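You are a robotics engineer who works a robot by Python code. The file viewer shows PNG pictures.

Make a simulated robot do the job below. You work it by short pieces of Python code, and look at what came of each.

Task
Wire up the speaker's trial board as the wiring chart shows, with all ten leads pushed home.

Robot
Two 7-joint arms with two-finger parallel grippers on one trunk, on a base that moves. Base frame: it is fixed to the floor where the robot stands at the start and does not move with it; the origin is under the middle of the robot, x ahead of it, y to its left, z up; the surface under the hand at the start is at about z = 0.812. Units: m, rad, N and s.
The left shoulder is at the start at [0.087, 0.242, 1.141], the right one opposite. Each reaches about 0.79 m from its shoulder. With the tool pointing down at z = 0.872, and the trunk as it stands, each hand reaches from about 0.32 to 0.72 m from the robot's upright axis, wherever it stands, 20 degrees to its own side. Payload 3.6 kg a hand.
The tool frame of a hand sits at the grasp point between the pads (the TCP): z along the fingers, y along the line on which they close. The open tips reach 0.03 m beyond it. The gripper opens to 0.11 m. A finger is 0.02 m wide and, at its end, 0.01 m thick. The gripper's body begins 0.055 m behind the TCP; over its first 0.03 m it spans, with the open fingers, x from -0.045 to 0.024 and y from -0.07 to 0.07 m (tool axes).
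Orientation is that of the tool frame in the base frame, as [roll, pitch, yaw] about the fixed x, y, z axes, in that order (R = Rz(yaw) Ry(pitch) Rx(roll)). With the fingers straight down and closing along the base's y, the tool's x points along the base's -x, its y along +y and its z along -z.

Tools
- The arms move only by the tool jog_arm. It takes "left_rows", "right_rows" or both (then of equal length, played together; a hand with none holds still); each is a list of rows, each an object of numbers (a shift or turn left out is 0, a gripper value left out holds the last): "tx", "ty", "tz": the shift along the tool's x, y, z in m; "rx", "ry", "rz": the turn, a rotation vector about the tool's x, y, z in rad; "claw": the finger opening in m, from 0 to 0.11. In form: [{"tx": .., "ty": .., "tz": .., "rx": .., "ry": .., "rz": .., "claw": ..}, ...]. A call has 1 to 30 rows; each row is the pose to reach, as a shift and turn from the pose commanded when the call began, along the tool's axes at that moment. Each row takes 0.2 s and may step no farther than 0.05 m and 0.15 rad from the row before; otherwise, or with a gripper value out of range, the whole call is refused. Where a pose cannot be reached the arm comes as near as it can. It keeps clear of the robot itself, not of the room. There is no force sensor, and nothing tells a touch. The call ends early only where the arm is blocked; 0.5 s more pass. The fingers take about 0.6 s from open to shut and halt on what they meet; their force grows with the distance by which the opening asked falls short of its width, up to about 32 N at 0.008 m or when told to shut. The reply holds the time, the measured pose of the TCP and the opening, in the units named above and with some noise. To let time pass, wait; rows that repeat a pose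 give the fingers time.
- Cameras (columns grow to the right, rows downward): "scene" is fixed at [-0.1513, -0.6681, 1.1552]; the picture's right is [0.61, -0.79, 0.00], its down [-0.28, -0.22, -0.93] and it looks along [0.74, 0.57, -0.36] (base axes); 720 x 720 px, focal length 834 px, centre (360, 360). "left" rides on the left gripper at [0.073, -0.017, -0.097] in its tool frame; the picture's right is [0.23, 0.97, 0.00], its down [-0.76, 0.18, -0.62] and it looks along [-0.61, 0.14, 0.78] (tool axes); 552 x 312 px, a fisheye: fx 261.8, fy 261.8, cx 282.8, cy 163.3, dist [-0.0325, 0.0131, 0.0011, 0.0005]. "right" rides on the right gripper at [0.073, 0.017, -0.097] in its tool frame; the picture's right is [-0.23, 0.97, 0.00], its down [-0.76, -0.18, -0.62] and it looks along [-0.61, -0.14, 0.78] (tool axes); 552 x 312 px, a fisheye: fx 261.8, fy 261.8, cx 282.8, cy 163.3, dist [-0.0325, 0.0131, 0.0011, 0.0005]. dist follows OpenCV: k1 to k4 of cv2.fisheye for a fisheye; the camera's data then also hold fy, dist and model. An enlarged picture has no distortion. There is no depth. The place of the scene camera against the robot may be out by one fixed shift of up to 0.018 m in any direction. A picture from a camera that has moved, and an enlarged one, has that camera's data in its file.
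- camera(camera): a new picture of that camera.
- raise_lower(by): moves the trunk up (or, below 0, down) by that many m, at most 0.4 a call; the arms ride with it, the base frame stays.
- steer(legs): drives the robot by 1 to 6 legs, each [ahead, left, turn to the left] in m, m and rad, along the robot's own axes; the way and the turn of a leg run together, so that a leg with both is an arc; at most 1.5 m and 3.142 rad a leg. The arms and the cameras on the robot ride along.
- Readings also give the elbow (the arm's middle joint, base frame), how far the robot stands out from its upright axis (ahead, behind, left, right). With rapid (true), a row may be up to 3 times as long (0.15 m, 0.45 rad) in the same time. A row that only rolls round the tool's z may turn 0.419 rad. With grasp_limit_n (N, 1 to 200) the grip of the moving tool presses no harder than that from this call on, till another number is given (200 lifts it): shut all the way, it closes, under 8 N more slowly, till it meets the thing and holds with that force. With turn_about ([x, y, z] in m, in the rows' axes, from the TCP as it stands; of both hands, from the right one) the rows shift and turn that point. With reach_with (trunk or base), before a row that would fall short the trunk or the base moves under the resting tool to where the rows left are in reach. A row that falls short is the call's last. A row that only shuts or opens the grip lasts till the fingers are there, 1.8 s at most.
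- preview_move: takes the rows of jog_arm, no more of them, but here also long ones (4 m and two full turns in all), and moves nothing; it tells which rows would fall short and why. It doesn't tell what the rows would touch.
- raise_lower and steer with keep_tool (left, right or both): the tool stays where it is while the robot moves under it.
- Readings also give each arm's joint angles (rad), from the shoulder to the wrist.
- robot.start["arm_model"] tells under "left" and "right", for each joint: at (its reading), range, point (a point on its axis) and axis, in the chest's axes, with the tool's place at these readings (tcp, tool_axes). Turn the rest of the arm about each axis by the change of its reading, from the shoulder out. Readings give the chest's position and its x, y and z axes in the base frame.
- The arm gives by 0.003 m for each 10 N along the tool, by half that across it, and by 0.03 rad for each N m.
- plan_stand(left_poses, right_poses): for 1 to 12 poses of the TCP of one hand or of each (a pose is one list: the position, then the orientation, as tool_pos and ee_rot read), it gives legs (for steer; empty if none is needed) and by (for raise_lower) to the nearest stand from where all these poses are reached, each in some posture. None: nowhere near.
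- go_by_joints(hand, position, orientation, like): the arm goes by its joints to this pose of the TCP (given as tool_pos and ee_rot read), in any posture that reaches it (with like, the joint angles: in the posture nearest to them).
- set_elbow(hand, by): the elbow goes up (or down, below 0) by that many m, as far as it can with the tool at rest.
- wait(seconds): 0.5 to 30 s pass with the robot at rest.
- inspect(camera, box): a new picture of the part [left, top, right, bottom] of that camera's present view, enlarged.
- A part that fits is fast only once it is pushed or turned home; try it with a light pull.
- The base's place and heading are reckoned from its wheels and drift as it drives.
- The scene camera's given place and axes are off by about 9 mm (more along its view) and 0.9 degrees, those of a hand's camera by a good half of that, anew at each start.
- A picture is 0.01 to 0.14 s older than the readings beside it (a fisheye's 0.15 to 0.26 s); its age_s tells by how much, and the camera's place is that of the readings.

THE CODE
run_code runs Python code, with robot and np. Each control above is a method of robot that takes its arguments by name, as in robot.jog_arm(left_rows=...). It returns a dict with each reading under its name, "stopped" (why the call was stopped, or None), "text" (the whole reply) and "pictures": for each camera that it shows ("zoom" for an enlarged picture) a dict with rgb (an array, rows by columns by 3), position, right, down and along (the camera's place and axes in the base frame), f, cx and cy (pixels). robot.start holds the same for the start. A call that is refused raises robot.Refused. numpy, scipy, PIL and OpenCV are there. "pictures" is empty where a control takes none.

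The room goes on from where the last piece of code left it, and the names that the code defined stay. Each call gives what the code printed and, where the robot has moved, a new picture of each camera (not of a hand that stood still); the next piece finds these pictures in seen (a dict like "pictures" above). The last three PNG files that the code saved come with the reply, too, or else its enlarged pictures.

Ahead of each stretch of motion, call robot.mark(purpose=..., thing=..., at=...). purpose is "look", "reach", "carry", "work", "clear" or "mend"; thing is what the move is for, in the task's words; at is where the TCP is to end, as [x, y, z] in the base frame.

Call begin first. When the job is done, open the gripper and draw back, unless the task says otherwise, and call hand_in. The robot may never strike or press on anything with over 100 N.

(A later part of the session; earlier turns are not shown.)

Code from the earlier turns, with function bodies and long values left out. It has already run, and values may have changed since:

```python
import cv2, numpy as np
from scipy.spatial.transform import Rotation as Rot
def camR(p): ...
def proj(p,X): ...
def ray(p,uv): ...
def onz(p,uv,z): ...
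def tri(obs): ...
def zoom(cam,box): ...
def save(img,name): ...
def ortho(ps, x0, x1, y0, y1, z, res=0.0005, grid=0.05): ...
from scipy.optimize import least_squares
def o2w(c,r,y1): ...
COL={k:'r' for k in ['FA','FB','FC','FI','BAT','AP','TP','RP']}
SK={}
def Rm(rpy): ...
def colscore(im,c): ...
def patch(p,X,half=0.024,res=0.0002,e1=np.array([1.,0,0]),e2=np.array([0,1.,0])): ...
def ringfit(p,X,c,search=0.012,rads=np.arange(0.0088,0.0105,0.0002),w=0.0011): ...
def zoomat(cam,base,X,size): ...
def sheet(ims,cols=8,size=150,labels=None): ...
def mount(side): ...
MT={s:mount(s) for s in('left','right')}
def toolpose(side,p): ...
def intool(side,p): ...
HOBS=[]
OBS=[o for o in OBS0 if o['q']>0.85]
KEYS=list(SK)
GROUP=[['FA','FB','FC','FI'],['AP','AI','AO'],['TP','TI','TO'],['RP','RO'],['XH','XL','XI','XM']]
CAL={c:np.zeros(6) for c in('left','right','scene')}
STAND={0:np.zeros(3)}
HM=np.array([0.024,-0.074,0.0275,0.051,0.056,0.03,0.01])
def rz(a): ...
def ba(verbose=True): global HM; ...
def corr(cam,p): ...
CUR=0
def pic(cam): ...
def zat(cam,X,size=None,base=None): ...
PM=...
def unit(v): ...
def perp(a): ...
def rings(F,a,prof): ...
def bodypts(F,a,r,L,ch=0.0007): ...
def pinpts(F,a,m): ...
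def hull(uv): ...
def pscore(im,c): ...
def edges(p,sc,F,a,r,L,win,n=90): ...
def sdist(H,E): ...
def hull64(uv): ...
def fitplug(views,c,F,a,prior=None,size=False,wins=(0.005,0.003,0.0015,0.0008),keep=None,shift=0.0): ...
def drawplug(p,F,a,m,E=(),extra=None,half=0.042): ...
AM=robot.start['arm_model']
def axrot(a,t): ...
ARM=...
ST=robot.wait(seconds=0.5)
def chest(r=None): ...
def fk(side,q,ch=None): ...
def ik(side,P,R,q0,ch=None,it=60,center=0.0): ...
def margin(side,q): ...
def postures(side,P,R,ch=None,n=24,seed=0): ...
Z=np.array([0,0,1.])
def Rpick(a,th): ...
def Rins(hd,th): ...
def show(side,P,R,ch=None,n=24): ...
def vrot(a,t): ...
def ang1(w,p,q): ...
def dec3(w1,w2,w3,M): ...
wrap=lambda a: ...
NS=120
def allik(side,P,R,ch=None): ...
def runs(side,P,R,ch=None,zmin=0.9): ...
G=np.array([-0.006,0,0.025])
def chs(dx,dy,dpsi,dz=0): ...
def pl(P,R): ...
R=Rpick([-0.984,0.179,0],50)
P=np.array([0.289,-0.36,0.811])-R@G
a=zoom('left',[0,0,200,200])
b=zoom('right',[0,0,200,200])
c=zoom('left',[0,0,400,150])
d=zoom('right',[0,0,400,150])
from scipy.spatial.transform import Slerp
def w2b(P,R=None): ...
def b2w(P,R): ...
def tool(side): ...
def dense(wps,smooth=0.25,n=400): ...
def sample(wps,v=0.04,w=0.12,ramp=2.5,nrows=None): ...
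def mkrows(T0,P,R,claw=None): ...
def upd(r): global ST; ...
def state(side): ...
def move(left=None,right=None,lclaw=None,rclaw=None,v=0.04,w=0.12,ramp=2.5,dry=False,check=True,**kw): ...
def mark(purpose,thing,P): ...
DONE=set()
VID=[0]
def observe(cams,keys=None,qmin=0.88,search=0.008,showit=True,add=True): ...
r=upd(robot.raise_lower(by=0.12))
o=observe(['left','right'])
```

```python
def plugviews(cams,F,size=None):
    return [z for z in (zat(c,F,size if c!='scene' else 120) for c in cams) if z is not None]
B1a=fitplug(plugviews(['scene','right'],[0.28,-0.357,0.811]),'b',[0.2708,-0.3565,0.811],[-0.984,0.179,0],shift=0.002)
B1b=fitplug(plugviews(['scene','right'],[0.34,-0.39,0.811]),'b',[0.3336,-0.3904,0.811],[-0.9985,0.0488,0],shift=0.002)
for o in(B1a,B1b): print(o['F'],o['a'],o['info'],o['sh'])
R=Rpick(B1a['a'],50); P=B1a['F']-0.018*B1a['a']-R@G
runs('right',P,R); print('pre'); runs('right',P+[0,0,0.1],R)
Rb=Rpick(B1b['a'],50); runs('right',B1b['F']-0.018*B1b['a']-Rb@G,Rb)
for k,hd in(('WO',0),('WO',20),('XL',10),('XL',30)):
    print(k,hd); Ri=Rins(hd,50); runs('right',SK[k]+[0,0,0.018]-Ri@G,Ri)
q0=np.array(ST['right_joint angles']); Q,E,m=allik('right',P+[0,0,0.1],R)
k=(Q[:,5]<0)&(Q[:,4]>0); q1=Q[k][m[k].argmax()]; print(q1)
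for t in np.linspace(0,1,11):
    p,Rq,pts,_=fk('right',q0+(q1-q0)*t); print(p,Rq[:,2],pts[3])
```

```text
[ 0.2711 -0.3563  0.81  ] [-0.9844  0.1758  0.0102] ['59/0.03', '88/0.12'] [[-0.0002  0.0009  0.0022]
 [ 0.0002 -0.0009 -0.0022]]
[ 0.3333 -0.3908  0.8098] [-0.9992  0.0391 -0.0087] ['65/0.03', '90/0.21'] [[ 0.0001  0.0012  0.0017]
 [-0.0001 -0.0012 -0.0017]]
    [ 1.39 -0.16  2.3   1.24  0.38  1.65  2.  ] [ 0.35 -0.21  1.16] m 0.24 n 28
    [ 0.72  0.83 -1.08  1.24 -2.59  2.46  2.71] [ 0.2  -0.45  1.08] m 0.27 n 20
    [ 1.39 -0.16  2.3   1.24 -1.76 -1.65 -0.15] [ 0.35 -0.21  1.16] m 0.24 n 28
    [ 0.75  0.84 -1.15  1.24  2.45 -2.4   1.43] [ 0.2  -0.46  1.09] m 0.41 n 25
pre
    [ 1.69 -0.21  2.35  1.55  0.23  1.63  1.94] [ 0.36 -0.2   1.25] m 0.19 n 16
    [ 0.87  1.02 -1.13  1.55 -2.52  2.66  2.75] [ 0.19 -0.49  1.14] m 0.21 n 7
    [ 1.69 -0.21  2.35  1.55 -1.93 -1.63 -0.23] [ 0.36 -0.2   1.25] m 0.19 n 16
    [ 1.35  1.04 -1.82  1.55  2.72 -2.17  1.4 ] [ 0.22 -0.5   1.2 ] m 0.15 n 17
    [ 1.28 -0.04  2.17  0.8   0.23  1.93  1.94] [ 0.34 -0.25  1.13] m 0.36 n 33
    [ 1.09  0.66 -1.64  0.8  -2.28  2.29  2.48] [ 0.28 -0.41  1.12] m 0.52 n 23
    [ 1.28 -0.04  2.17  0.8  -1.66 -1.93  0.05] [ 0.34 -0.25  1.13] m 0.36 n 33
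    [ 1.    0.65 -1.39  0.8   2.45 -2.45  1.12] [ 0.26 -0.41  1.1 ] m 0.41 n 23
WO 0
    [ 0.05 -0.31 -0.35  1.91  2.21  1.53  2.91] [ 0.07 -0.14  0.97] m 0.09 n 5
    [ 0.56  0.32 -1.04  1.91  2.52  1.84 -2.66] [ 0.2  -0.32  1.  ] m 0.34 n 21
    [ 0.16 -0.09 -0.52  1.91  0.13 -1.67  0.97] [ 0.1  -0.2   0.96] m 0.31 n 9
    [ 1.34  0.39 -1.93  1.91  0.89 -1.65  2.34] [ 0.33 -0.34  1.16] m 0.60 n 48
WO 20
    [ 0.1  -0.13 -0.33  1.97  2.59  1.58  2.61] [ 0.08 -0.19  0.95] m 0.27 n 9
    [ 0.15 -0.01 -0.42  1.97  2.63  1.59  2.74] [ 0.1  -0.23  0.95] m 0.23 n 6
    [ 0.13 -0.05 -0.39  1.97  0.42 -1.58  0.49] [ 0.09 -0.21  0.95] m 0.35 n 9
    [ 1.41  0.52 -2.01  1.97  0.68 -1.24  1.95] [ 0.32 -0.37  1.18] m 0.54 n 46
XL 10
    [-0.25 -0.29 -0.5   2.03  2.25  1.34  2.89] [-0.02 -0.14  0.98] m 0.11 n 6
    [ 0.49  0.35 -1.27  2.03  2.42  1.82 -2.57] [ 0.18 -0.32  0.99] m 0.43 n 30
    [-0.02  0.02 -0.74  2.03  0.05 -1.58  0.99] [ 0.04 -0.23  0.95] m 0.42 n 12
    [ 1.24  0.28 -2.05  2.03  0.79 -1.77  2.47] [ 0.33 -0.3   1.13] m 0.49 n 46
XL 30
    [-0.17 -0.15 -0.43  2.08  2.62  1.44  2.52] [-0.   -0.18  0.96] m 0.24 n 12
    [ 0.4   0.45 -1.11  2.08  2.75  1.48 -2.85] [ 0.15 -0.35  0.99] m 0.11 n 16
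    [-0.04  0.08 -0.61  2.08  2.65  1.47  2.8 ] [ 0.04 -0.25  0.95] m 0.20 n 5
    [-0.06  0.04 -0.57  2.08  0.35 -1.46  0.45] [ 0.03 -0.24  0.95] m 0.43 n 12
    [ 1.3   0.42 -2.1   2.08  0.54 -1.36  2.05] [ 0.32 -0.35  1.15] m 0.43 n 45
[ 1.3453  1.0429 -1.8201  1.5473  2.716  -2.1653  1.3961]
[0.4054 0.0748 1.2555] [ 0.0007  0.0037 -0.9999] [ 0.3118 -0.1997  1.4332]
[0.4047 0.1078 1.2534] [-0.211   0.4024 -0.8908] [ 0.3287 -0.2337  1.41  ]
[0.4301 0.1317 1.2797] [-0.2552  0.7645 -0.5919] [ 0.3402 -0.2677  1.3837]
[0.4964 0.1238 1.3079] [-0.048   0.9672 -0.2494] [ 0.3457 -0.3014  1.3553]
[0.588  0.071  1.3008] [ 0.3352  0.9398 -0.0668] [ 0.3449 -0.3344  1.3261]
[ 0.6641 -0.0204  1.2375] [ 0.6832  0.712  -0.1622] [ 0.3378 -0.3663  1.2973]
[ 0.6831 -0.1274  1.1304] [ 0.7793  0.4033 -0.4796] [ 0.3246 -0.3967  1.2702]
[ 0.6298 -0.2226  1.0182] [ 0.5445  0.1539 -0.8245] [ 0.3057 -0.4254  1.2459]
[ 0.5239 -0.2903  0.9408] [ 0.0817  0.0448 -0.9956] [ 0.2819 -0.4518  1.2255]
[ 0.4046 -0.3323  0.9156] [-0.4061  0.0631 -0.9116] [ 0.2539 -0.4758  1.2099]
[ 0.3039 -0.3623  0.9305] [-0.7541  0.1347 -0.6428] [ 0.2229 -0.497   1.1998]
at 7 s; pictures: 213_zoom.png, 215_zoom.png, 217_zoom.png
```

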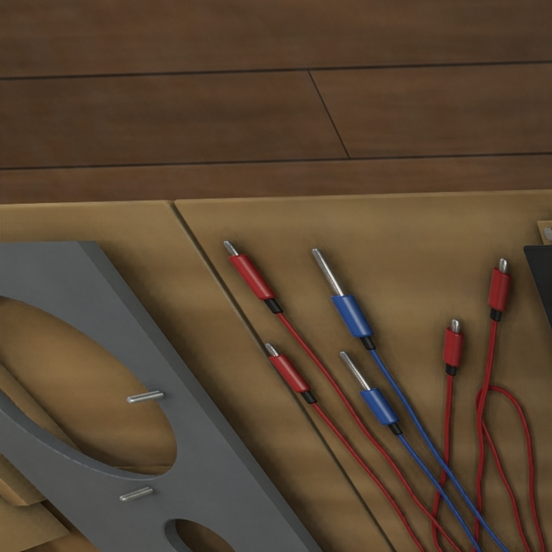

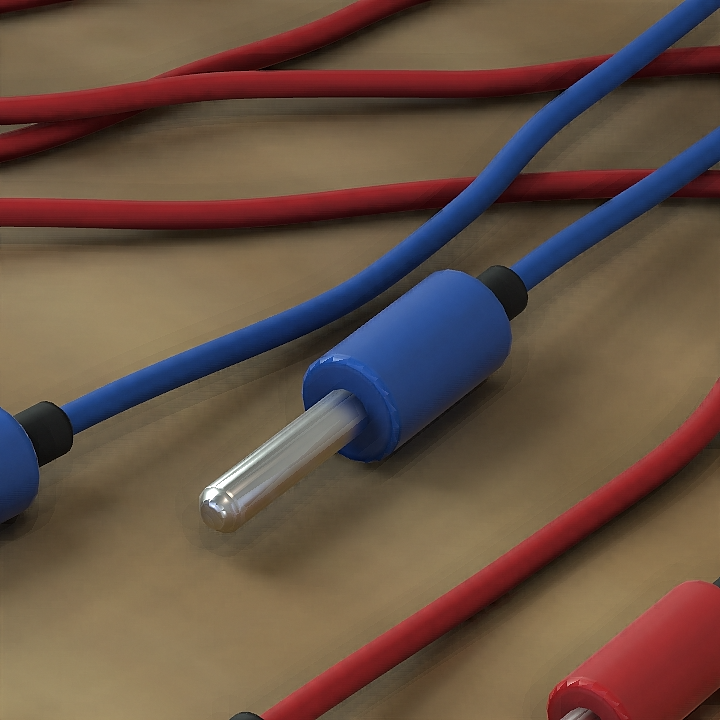

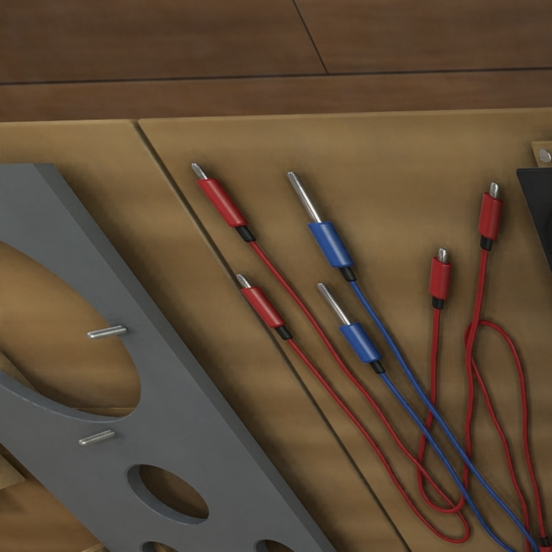

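```python
def best(side,P,R,f,ch=None):
    Pb,Rb=w2b(P,R); Q,E,m=allik(side,Pb,Rb,ch); k=f(Q,E)
    if not k.any(): return None,None,-1
    j=m[k].argmax(); return Q[k][j],E[k][j],m[k][j]
FR=lambda Q,E:(Q[:,5]<0)&(Q[:,4]>0)&(Q[:,2]<0)&(Q[:,6]>0)
def gbj(side,P,R,q):
    Pb,Rb=w2b(P,R); r=upd(robot.go_by_joints(hand=side,position=[float(x) for x in Pb],orientation=[float(x) for x in Rot.from_matrix(Rb).as_euler('xyz')],like=[float(x) for x in q])); state(side); return r
Pi=np.array([0.35,-0.34,1.05]); Ri=Rpick(B1a['a'],25)
q1,e1,m1=best('right',Pi,Ri,FR); print(q1,e1,m1)
mark('reach','blue speaker lead',P)
r=gbj('right',Pi,Ri,q1); print(r['text'])
o=observe(['right']); print(len(o)); sol=ba()
```

```text
[ 2.04    1.1311 -2.1795  1.9081  2.5828 -1.8939  1.4492] [ 0.2019 -0.5138  1.3045] 0.2795761092906255
right P [ 0.352  -0.3401  1.0508] z [-0.4138  0.0759 -0.9072] grip 0.1102 q [2.035, 1.134, -2.168, 1.908, 2.587, -1.901, 1.456] elb [0.1993, -0.5141, 1.3021]
t: 11.9
left_tool_pos: [0.3286, 0.3375, 1.2518]
left_ee_rot: [-3.14, 0.002, -3.139]
left_grip_width: 0.1099
left_joint angles: [0.157, 2.445, 0.099, 2.128, 2.866, -1.515, 0.878]
left_elbow: [0.0635, 0.4403, 1.5047]
right_tool_pos: [0.3496, -0.3397, 1.0494]
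right_ee_rot: [3.14, -0.434, 2.963]
right_grip_width: 0.1102
right_joint angles: [2.035, 1.134, -2.168, 1.908, 2.587, -1.901, 1.456]
right_elbow: [0.1993, -0.5141, 1.3021]
trunk travel left (down, up): [-0.377, 0.386]
robot x, y, heading: [0.003, 0.0018, 0.001]
stands out: [0.486, 0.27, 0.515, 0.589]
chest position: [0.033, 0.0004, 1.2635]
chest axes: [[0.9961, 0.0, -0.0879], [0.0, 1.0, 0.0001], [0.0879, -0.0001, 0.9961]]
3
cost 80.84993200385925 rms mm 0.3164048584823527 max 1.5461325018827452
left [ -1.7985  -3.6813  21.4615  -4.2677  -0.4477 -14.0389] sd [0.14   0.4044 0.8302 0.7363 0.6886 0.7068]
right [ -4.0543  -2.6234  17.9948   1.5046  -2.8033 -10.2889] sd [0.1148 0.394  0.8546 0.6972 0.7882 0.7275]
scene [  7.8096   1.2277   4.208  -14.2627  -5.7402   8.1126] sd [1.5203 2.4867 2.5374 2.7239 1.804  2.3931]
hand [ 0.0223 -0.0605  0.0236  0.0431  0.0535  0.0304  0.0094] sock sd [0.7544 0.2832 1.0458] {}
at 12 s; pictures: scene, right, rings.png
```

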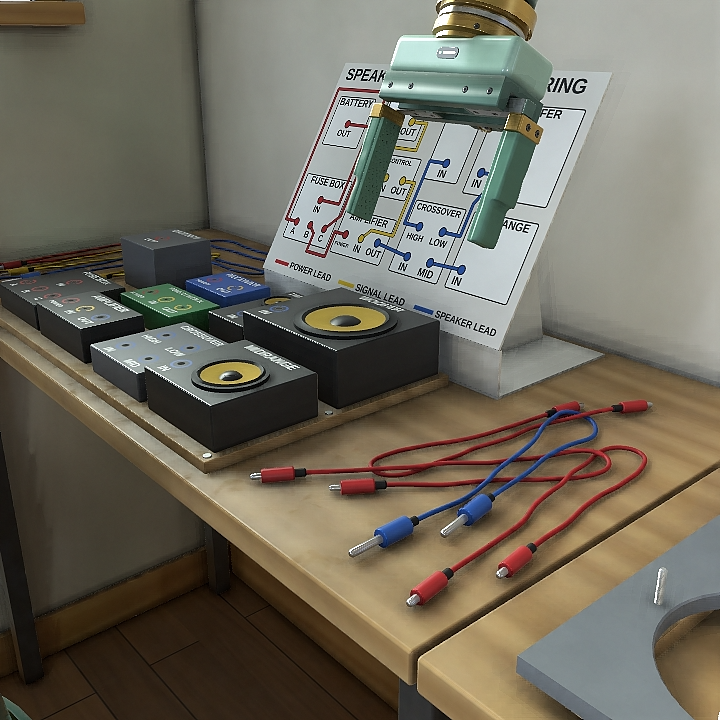

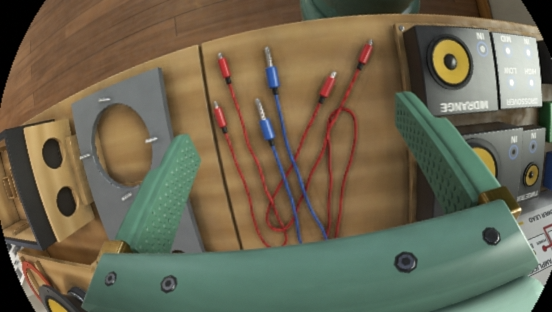

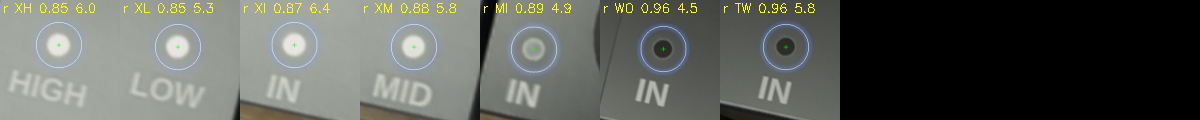

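```python
za=zoom('scene',[335,0,575,260]); zb=zoom('scene',[330,150,430,230]); zc=zoom('scene',[445,170,545,260]); zd=zoom('scene',[370,40,490,130])
P,R=tool('right')
def draw(p,segs,col=(255,0,255)):
    im=p['rgb'].copy()
    for s in segs: cv2.polylines(im,[np.round((proj(p,np.array(s))-0.5)*16).astype(np.int32)],False,col,1,cv2.LINE_AA,4)
    return im
def pads(P,R,w): return [[P+R@[x,sy*w/2,z] for x,z in((0.01,-0.03),(0.01,0.03),(-0.01,0.03),(-0.01,-0.03))] for sy in(-1,1)]
save(sheet([draw(corr('scene',z),pads(P,R,0.11)) for z in(za,zb,zc,zd)],2,720),'hand.png')
print(ST['right_tool_pos'],P,fk('right',np.array(ST['right_joint angles']))[0]); print(Rot.from_matrix(R).as_euler('xyz'),ST['right_ee_rot'],Rot.from_matrix(Ri).as_euler('xyz'))
```

```text
[0.3496, -0.3397, 1.0494] [ 0.352  -0.3401  1.0508] [ 0.3503 -0.3395  1.0508]
[ 3.1405 -0.4342  2.9626] [3.14, -0.434, 2.963] [ 3.1416 -0.4363  2.9648]
at 12 s; pictures: hand.png
```

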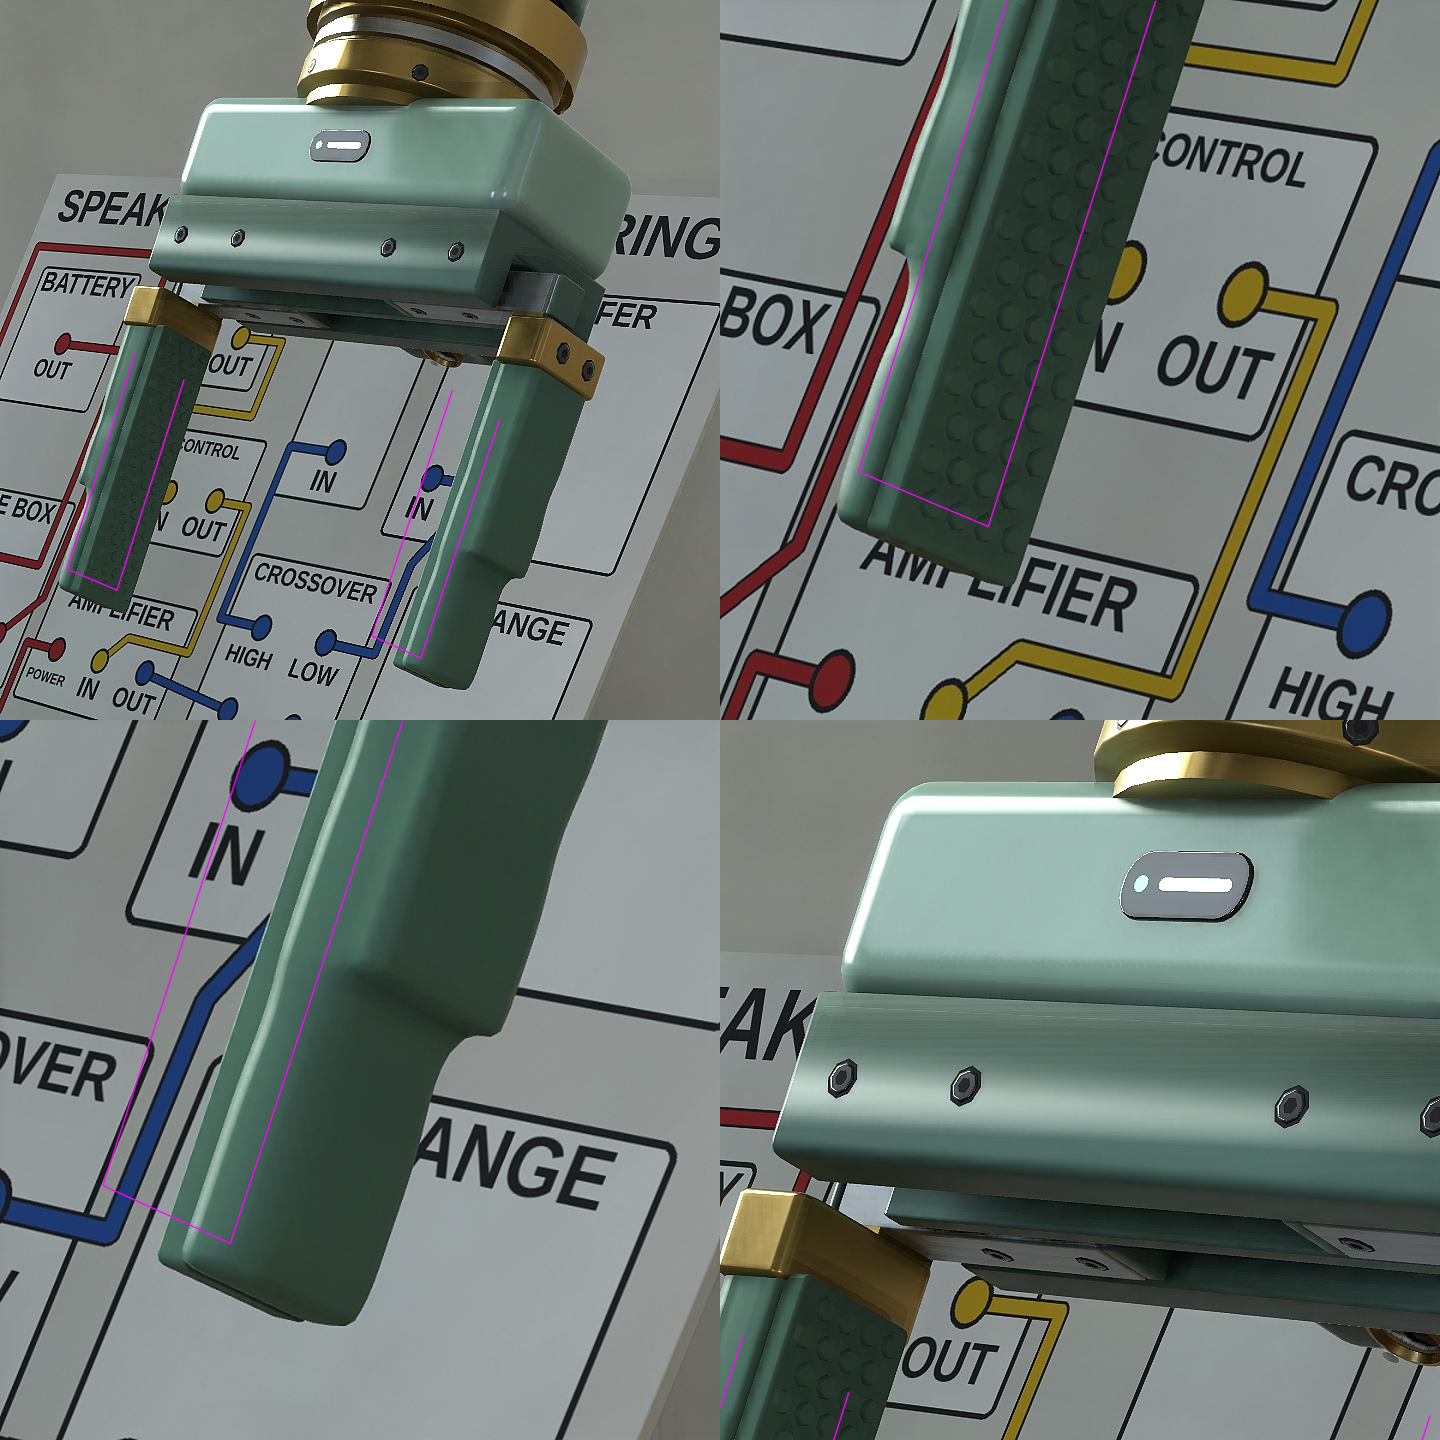

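```python
from scipy.sparse import lil_matrix
def orth(M): U,_,Vt=np.linalg.svd(M); return U@Vt
def vkey(o): return (o['cam'],)+tuple(np.round(o['pos']/0.002).astype(int))
rawR=robot.camera(camera='right')['pictures']['right']
SH=[]   # hand marks seen by the scene camera
for z,uv,kind,i,sg in [(zb,(168,530),'f',(1,1),0.0008),(zb,(298,585),'f',(-1,1),0.0008),(zc,(157,538),'f',(1,-1),0.0008),(zc,(300,603),'f',(-1,-1),0.002),(zd,(122,358),'s',3,0.0006),(zd,(245,366),'s',2,0.0006),(zd,(572,386),'s',1,0.0006),(za,(456,251),'s',0,0.0008)]:
    SH.append(dict(side='right',hpos=rawR['position'].copy(),hR=orth(camR(rawR)),pos=z['position'].copy(),R=orth(camR(z)),d=camR(z).T@ray(z,uv),kind=kind,i=i,sg=sg))
LM={}; FS={'left':0.,'right':0.,'scene':0.}; VIEWS=[]
def viewid(cam,pos,R,stand):
    for j,v in enumerate(VIEWS):
        if v['cam']==cam and v['stand']==stand and np.linalg.norm(v['pos']-pos)<0.0008 and np.abs(v['R']-R).max()<0.002: return j
    VIEWS.append(dict(cam=cam,pos=pos,R=R,stand=stand,x=np.zeros(6))); return len(VIEWS)-1
def hmark(kind,i,hm): return np.array([hm[0],[-hm[3],-hm[2],hm[2],hm[3]][i],hm[1]]) if kind=='s' else np.array([i[0]*hm[6],i[1]*(hm[4]-(0.055-i[2]/2 if len(i)>2 else 0)),hm[5]])
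def ba(verbose=True,sp=0.0008,sr=0.002,sf=0.0005):
    global HM
    cams=['left','right','scene']; st=sorted(s for s in STAND if s!=0); keys=KEYS+list(LM); nk=len(keys)
    vi=np.array([-1 if o['cam']=='scene' else viewid(o['cam'],o['pos'],o['R'],o['stand']) for o in OBS]); hv=[viewid(h['side'],h['hpos'],h['hR'],h.get('stand',0)) for h in SH]; nv=len(VIEWS)
    x0=np.concatenate([CAL[c] for c in cams]+[[FS[c] for c in cams],HM]+[SK[k] if k in SK else LM[k] for k in keys]+[v['x'] for v in VIEWS]+[STAND[s] for s in st])
    ci=np.array([cams.index(o['cam']) for o in OBS]); ki=np.array([keys.index(o['k']) for o in OBS]); si=np.array([0 if (o['stand']==0 or o['cam']=='scene') else 1+st.index(o['stand']) for o in OBS])
    POS=np.array([o['pos'] for o in OBS]); RR=np.array([o['R'] for o in OBS]); D=np.array([o['d'] for o in OBS]); SG=np.array([o.get('sg',0.0006)*(0.4 if o['cam']=='scene' else 0.7) for o in OBS])
    a1=28+3*nk; a2=a1+6*nv
    def unpack(x): return x[:18].reshape(3,6),x[18:21],x[21:28],x[28:a1].reshape(-1,3),np.vstack([x[a1:a2].reshape(-1,6),np.zeros(6)]),np.vstack([np.zeros(3),x[a2:].reshape(-1,3)])
    def nf(c,fs): c=c*np.stack([1+fs,1+fs,np.ones_like(fs)],-1); return c/np.linalg.norm(c,axis=-1,keepdims=True)
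    def fo(x):
        C,fs,hm,L,V,S=unpack(x); dR=Rot.from_rotvec(C[:,3:]).as_matrix()
        X=L[ki]; a=S[si,2]; X=np.stack([np.cos(a)*X[:,0]-np.sin(a)*X[:,1]+S[si,0],np.sin(a)*X[:,0]+np.cos(a)*X[:,1]+S[si,1],X[:,2]],1)
        d=X-POS-V[vi,:3]; d=d-np.cross(V[vi,3:],d)
        c=np.einsum('nij,ni->nj',RR,d)-C[ci,:3]; c=np.einsum('nij,ni->nj',dR[ci],c)
        return nf(c,fs[ci])-D,np.linalg.norm(c,axis=1)
    def fh(x):
        C,fs,hm,L,V,S=unpack(x); dR=Rot.from_rotvec(C[:,3:]).as_matrix(); r=[]
        for side,kind,i,d,sg in HOBS:
            j=cams.index(side); t,Rc=MT[side]; r.append((nf(dR[j].T@(Rc.T@(hmark(kind,i,hm)-t)-C[j,:3]),np.array(fs[j]))-d)/sg)
        for h,j in zip(SH,hv):
            t,Rc=MT[h['side']]; d=h['hR']@(Rc.T@(hmark(h['kind'],h['i'],hm)-t)); X=h['hpos']+V[j,:3]+d+np.cross(V[j,3:],d)
            s=S[0 if h.get('stand',0)==0 else 1+st.index(h['stand'])]; X=rz(s[2]).T@(X-[s[0],s[1],0])
            r.append((nf(dR[2].T@(h['R'].T@(X-h['pos'])-C[2,:3]),np.array(fs[2]))-h['d'])/h['sg'])
        return np.array(r)
    gi=[[keys.index(k) for k in g] for g in GROUP]
    def f(x):
        C,fs,hm,L,V,S=unpack(x)
        r=[(fo(x)[0]/SG[:,None]).ravel(),fh(x).ravel(),C[:2,:3].ravel()/0.004,C[:2,3:].ravel()/0.007,C[2,:3]/0.012,C[2,3:]/0.01,fs/sf,(V[:-1]/np.repeat([sp,sr],3)).ravel()]
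        r.append((hm[[0,4,5,6]]-np.array([0.0235,0.056,0.03,0.01]))/np.array([0.001,0.001,0.0007,0.0003]))
        for g in gi: z=L[g,2]; r.append((z-z.mean())/0.00005)
        r.append((S[1:]/np.array([0.1,0.1,0.2])).ravel()); return np.concatenate(r)
    sol=least_squares(f,x0,loss='soft_l1',f_scale=2.0,x_scale=0.001,max_nfev=15)
    C,fs,hm,L,V,S=unpack(sol.x); HM=hm.copy()
    for j,c in enumerate(cams): CAL[c]=C[j].copy(); FS[c]=fs[j]
    for j,k in enumerate(keys): (SK if k in SK else LM)[k]=L[j].copy()
    for j,s in enumerate(st): STAND[s]=S[j+1].copy()
    for j,v in enumerate(VIEWS): v['x']=V[j].copy()
    e,n=fo(sol.x); e=np.linalg.norm(e,axis=1)*n*1000
    for o,ee in zip(OBS,e): o['e']=ee
    if verbose:
        cov=np.linalg.inv(sol.jac.T@sol.jac); sd=np.sqrt(np.diag(cov))
        print('cost %.1f rms %.2f max %.2f'%(sol.cost,np.sqrt((e**2).mean()),e.max()),'fs',fs,'hand res',np.round(np.linalg.norm(fh(sol.x),axis=1),1))
        for j,c in enumerate(cams): print(c,np.round(CAL[c]*1000,1),'sd',np.round(sd[6*j:6*j+6]*1000,1))
        print('hand',HM,'WO',SK['WO'],{s:STAND[s] for s in st[-2:]})
        for v in VIEWS[-6:]: print('  ',v['cam'],v['pos'],np.round(v['x']*1000,1))
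    return sol
for c in CAL: CAL[c]*=0
print('--- exact poses'); sol=ba(sp=1e-5,sr=1e-5)
print('--- free focal'); sol=ba(sf=0.02)
print('--- view errors'); sol=ba()
```

```text
--- exact poses
cost 857.0 rms 0.98 max 4.35 fs [ 0.0033  0.0039 -0.0005] hand res [14.9 13.3 13.5 14.1 11.7 10.6  5.4  6.9  1.5  1.2  3.5  3.4  1.8  2.5  0.5  0.1  9.9  9.9 12.9  6.5  7.4  7.6  8.1  5.8]
left [-2.2 -2.3 15.9 -7.6  1.6 -6.7] sd [0.2 0.6 1.1 1.1 0.9 1.1]
right [-3.3 -1.5 12.3  1.2 -6.6 -7.5] sd [0.2 0.6 1.1 1.  1.1 1. ]
scene [ 1.3  5.2 -1.2 -6.9  1.4 -1.6] sd [1.1 2.1 1.7 2.1 1.5 2. ]
hand [ 0.0225 -0.0643  0.0252  0.0462  0.0553  0.0291  0.0097] WO [ 0.4826 -0.0665  0.8688] {}
   left [0.2551 0.3215 1.2262] [ 0.  0. -0.  0. -0.  0.]
   right [0.3327 0.0922 1.2343] [ 0.  0. -0.  0. -0.  0.]
   left [0.2561 0.3231 1.3464] [-0. -0.  0. -0.  0. -0.]
   right [0.333  0.0911 1.353 ] [ 0.  0.  0.  0. -0.  0.]
   right [ 0.33   -0.3189  1.1695] [-0. -0. -0. -0.  0.  0.]
--- free focal
cost 33.4 rms 0.07 max 0.25 fs [ 0.0009  0.0031 -0.0011] hand res [0.3 0.1 0.2 0.4 0.3 0.3 0.2 0.4 0.2 0.3 0.1 0.4 0.7 0.8 0.4 0.3 0.4 1.1 0.7 1.7 0.4 0.3 0.1 0.4]
left [ -2.1  -3.1  14.3 -12.3   1.  -11.8] sd [0.2 0.6 1.  2.7 1.3 1. ]
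right [-4.2 -2.  10.5 -6.1 -1.8 -8. ] sd [0.1 0.7 1.  2.7 1.1 1. ]
scene [  0.9  -3.1   4.5 -10.3  -0.2   3.6] sd [1.6 1.8 5.4 2.4 2.4 2. ]
hand [ 0.0233 -0.0656  0.0252  0.0459  0.0559  0.029   0.0099] WO [ 0.4824 -0.0649  0.8738] {}
   left [0.2551 0.3215 1.2262] [ 0.5  0.3  1.  -0.9 -0.4  2.1]
   right [0.3327 0.0922 1.2343] [ 0.3  0.3 -0.7  0.  -0.2 -1.7]
   left [0.2561 0.3231 1.3464] [-0.1 -0.3  0.1 -0.5 -0.7 -1.3]
   right [0.333  0.0911 1.353 ] [-0.4  0.2 -0.1 -0.   0.7 -1.6]
   right [ 0.33   -0.3189  1.1695] [-0.3  0.3 -0.4  0.6 -1.  10.7]
--- view errors
cost 33.0 rms 0.07 max 0.21 fs [-0.      0.0001  0.    ] hand res [0.3 0.2 0.2 0.4 0.2 0.3 0.1 0.4 0.2 0.3 0.2 0.3 0.7 0.8 0.2 0.4 0.6 1.1 0.9 1.6 0.2 0.2 0.1 0.3]
left [ -2.   -3.5  14.9 -12.3   0.7 -11.7] sd [0.2 0.5 0.7 2.6 1.2 0.9]
right [-4.2 -2.4 11.2 -6.5 -1.9 -7.8] sd [0.1 0.5 0.8 2.6 1.1 1. ]
scene [ 1.5 -1.6  3.8 -8.9 -0.9  3.5] sd [1.3 1.6 1.9 2.  1.6 1.9]
hand [ 0.0233 -0.065   0.0252  0.0459  0.056   0.0296  0.0099] WO [ 0.4821 -0.0652  0.8737] {}
   left [0.2551 0.3215 1.2262] [ 0.4  0.3  1.2 -1.  -0.4  1.9]
   right [0.3327 0.0922 1.2343] [ 0.4  0.1 -0.7 -0.1 -0.1 -1.6]
   left [0.2561 0.3231 1.3464] [-0.1 -0.3  0.3 -0.6 -0.6 -1.4]
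   right [0.333  0.0911 1.353 ] [-0.3  0.1 -0.3 -0.4  0.6 -1.5]
   right [ 0.33   -0.3189  1.1695] [-0.4 -0.2 -0.4  0.5 -1.1 11. ]
at 12 s; pictures: none, as the robot has not moved
```

```python
VE={'left':np.zeros(6),'right':np.zeros(6)}
def applyve(pos,R,v): return pos+v[:3],Rot.from_rotvec(v[3:]).as_matrix()@R
def corr(cam,p,ve=None):
    q=dict(p); R=orth(camR(p)); C=CAL[cam]; pos=p['position']
    if cam!='scene': pos,R=applyve(pos,R,p.get('ve',np.zeros(6)) if ve is None else ve)
    pos=pos+R@C[:3]; R=R@Rot.from_rotvec(C[3:]).as_matrix()
    if cam!='scene':
        s=STAND[p.get('stand',CUR)]; Rz=rz(s[2]); pos=Rz.T@(pos-np.array([s[0],s[1],0])); R=Rz.T@R
    q['position']=pos; q['right'],q['down'],q['along']=R.T; q['cam']=cam; q['raw']=p; return q
def pic(cam):
    p=robot.camera(camera=cam)['pictures'][cam]; p['stand']=CUR
    if cam!='scene': p['ve']=VE[cam].copy()
    return corr(cam,p)
def zat(cam,X,size=None,base=None):
    base=base or pic(cam); z=zoomat(cam,base,np.array(X,float),size or (120 if cam=='scene' else 92))
    if z is None: return None
    z['stand']=CUR
    if cam!='scene': z['ve']=VE[cam].copy()
    return corr(cam,z)
def tool(side):
    P,R=toolpose(side,robot.camera(camera=side)['pictures'][side]); v=VE[side]; c=P+R@MT[side][0]; dR=Rot.from_rotvec(v[3:]).as_matrix()
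    return b2w(c+v[:3]+dR@(P-c),dR@R)
VE['right']=VIEWS[-1]['x'].copy()
B1a=fitplug(plugviews(['scene','right'],[0.28,-0.357,0.81]),'b',B1a['F'],B1a['a'],shift=0.001,size=True)
B1b=fitplug(plugviews(['scene','right'],[0.34,-0.39,0.81]),'b',B1b['F'],B1b['a'],shift=0.001,size=True)
for o in(B1a,B1b): print(o['F'],o['a'],o['r'],o['L'],o['info'],o['sh'].ravel())
save(sheet(B1a['vis']+B1b['vis'],4,380),'fit.png')
K=np.array([-0.01,0,0.0297])
def grasp(F,a,th=50,d=0.0053,sK=0.019):
    R=Rpick(a,th); a=unit([a[0],a[1],0]); return F-sK*a-d*Z-R@K,R
Pg,Rg=grasp(B1a['F'],B1a['a'])
mark('reach','blue speaker lead',Pg)
r=move(right=[(Pg+[0,0,0.045],Rg)],rclaw=([0,0.8],[0.11,0.028]))
```

```text
[ 0.2733 -0.357   0.8084] [-0.9832  0.1824  0.0015] 0.00751410425487418 0.027789196011241687 ['59/0.02', '90/0.03'] [-0.0002  0.0003  0.0005  0.0002 -0.0003 -0.0005]
[ 0.3358 -0.3914  0.8085] [-0.9985  0.0505 -0.0189] 0.007501781246721039 0.027956670311070953 ['65/0.04', '90/0.06'] [-0.0002  0.0003  0.0005  0.0002 -0.0003 -0.0005]
right P [ 0.3065 -0.3644  0.8728] z [-0.7562  0.1391 -0.6393] grip 0.0275 q [1.368, 0.913, -2.054, 1.37, 2.66, -1.916, 1.131] elb [0.2515, -0.4701, 1.1891]
   err mm [-1.5526 -0.9508 -2.0555] rot mrad [0.5389 4.4809 1.2579]
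at 14 s; pictures: scene, right, fit.png
```

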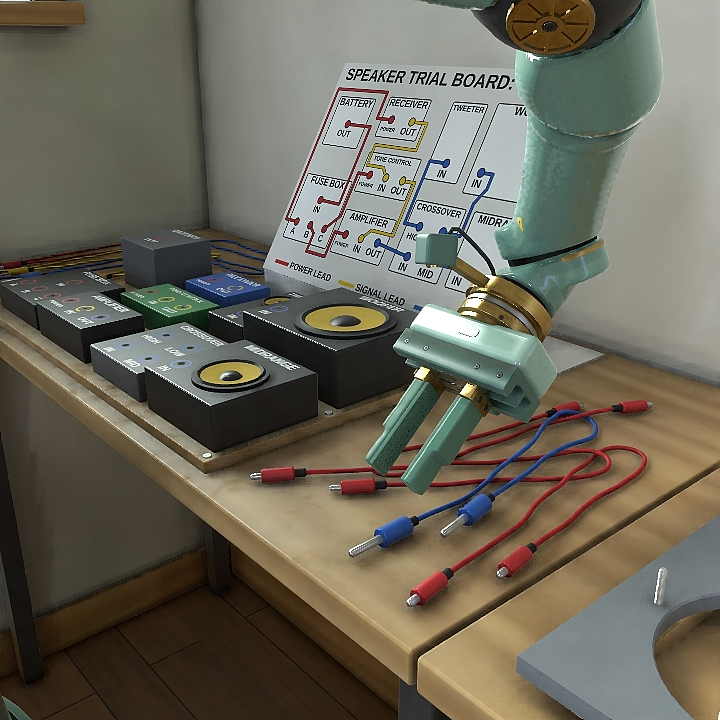

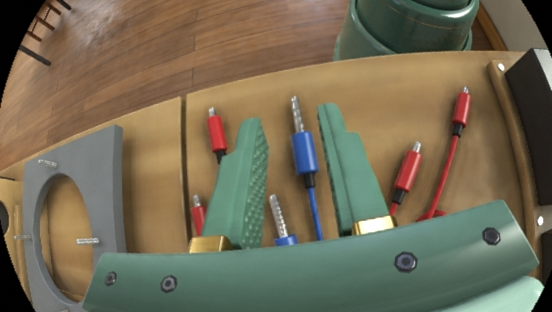

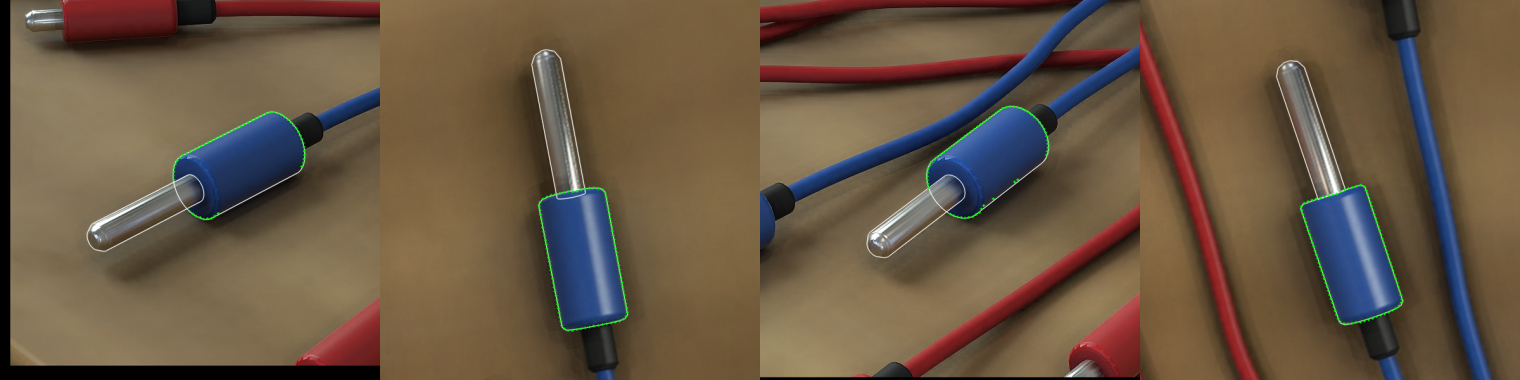

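```python
PM['b'].update(r=0.0075,L=0.0279)
vw=plugviews(['scene','right'],B1a['F']-0.005*B1a['a'],110)
o1=fitplug(vw[1:],'b',B1a['F'],B1a['a'],prior=lambda F,a:a[2]/0.005); o2=fitplug(vw,'b',B1a['F'],B1a['a'],shift=0.001)
for o in(o1,o2): print(o['F'],o['a'],o['info'],o['sh'].ravel())
P,R=tool('right'); w=ST['right_grip_width']+0.002
z1=zat('scene',P+R@[0,0,0.02],120); z2=zat('right',P+R@[0,0,0.02],130)
save(sheet([o2['vis'][0],o2['vis'][1],draw(z1,pads(P,R,w)),draw(z2,pads(P,R,w))],2,640),'fit.png')
```

```text
[ 0.2724 -0.3568  0.7997] [-0.9857  0.1684  0.0009] ['76/0.10'] [0. 0. 0.]
[ 0.2746 -0.3568  0.8066] [-0.9854  0.1698  0.0109] ['60/0.02', '63/0.01'] [-0.0001 -0.0002 -0.0004  0.0001  0.0002  0.0004]
at 14 s; pictures: fit.png
```

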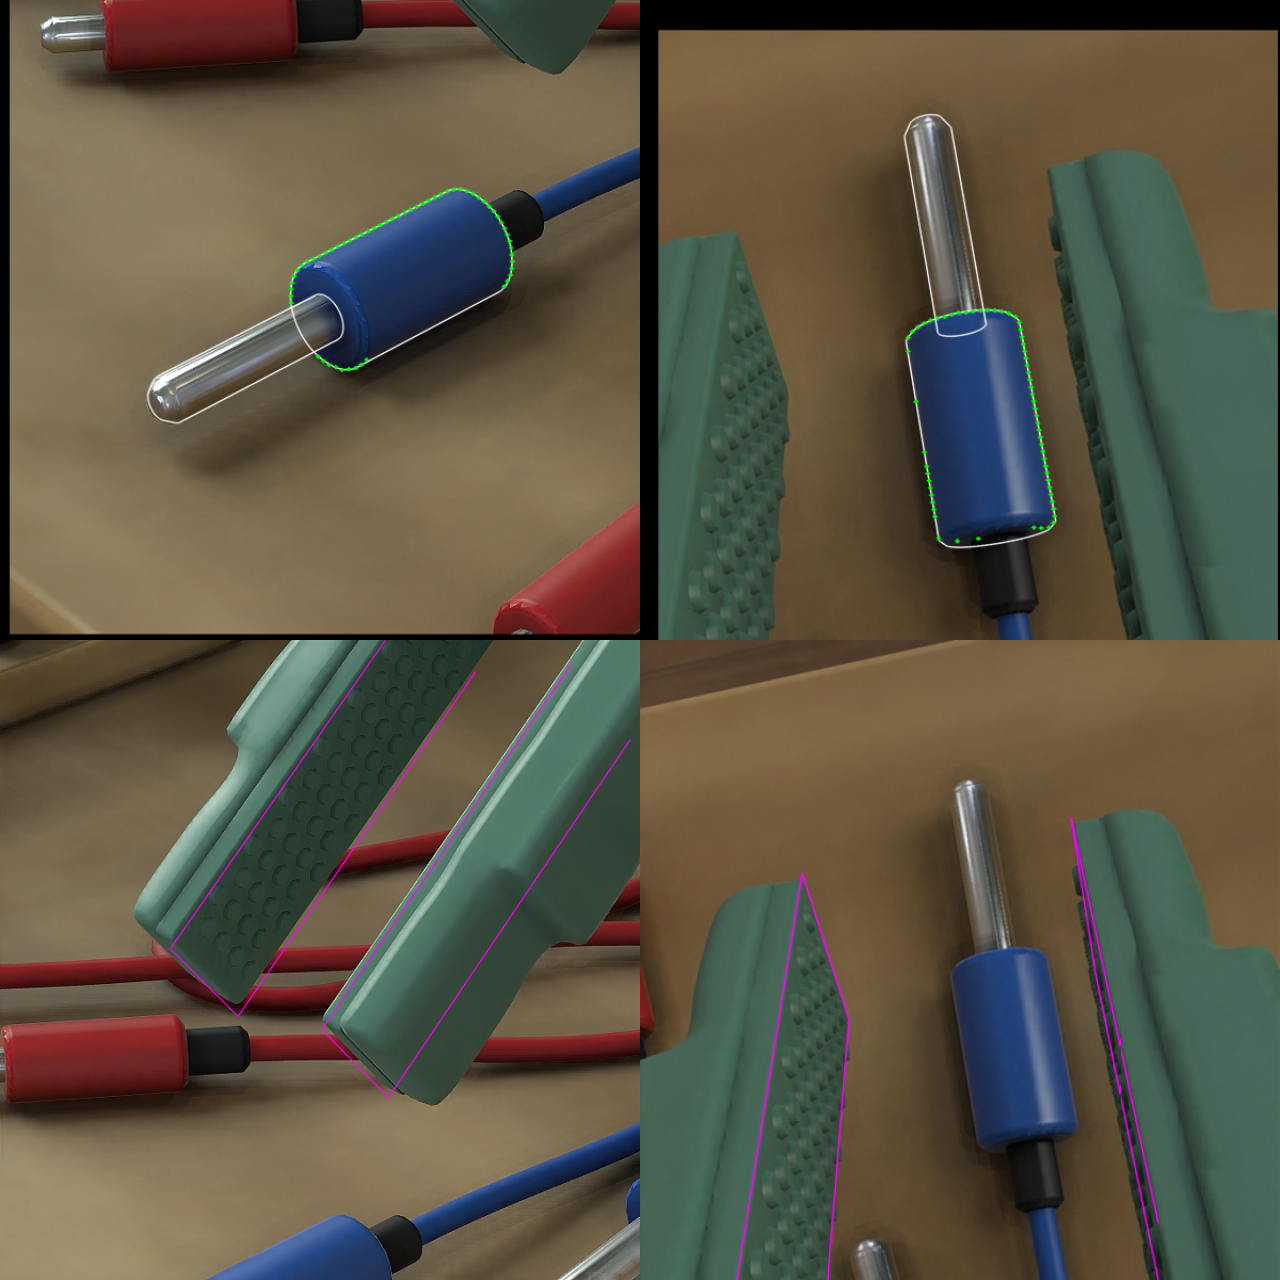

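```python
Pg,Rg=grasp(np.array([0.2746,-0.3568,0.8075]),[-0.985,0.172,0])
mark('reach','blue speaker lead',Pg)
r=move(right=[(Pg,Rg)],v=0.02)
P,R=tool('right'); w=ST['right_grip_width']+0.002
z1=zat('scene',P+R@[0,0,0.025],100); z2=zat('right',P+R@[0,0,0.025],130)
save(sheet([draw(z1,pads(P,R,w)),draw(z2,pads(P,R,w))],2,640),'fit.png')
```

```text
right P [ 0.3107 -0.3612  0.8303] z [-0.7568  0.1342 -0.6397] grip 0.0275 q [1.251, 0.819, -2.028, 1.203, 2.627, -1.869, 1.028] elb [0.258, -0.4519, 1.1593]
   err mm [1.2568 1.6477 1.3436] rot mrad [ 1.7958  3.7744 -1.7187]
at 15 s; pictures: scene, right, fit.png
```

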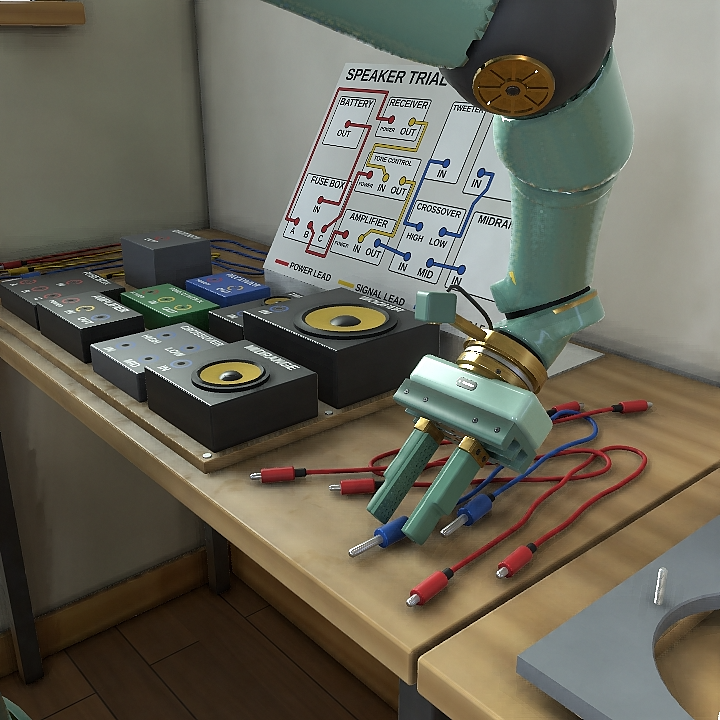

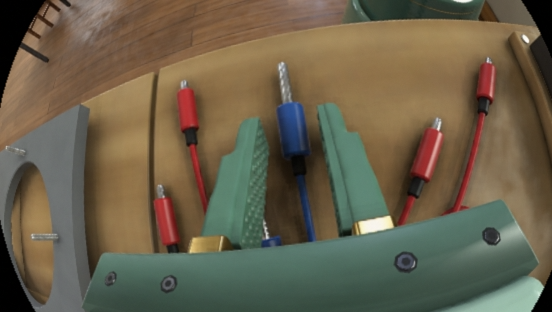

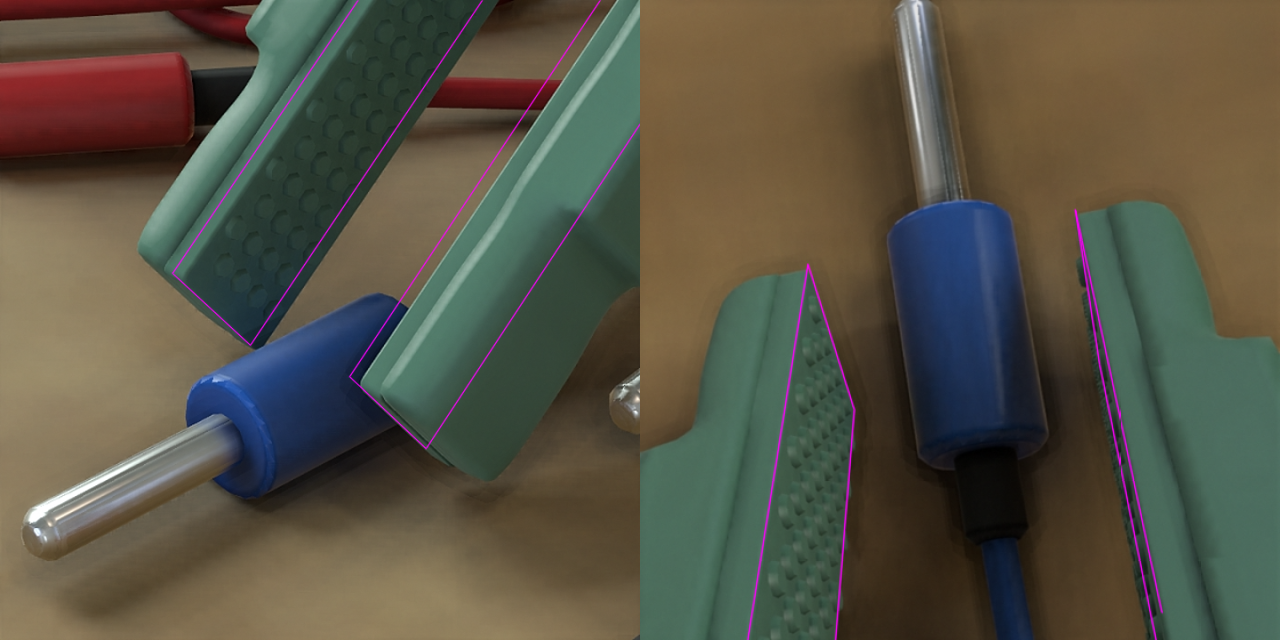

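```python
def grip(side,w,n=1,**kw):
    r=upd(robot.jog_arm(**{side+'_rows':[{'claw':w}]*n},**kw)); print(side,'grip',r[side+'_grip_width']); return r
print(ST['right_tool_pos'],toolpose('right',robot.camera(camera='right')['pictures']['right'])[0])
grip('right',0.0)
print(ST['right_tool_pos'],toolpose('right',robot.camera(camera='right')['pictures']['right'])[0])
P,R=tool('right'); w=ST['right_grip_width']+0.002
z1=zat('scene',P+R@[0,0,0.03],100); z2=zat('right',P+R@[0.005,0,0.035],130)
save(sheet([draw(z1,pads(P,R,w)),draw(z2,pads(P,R,w))],2,640),'fit.png')
```

```text
[0.3083, -0.363, 0.8301] [ 0.3108 -0.3608  0.8307]
right grip 0.013
[0.3085, -0.3628, 0.83] [ 0.31   -0.3616  0.8299]
at 16 s; pictures: scene, right, fit.png
```

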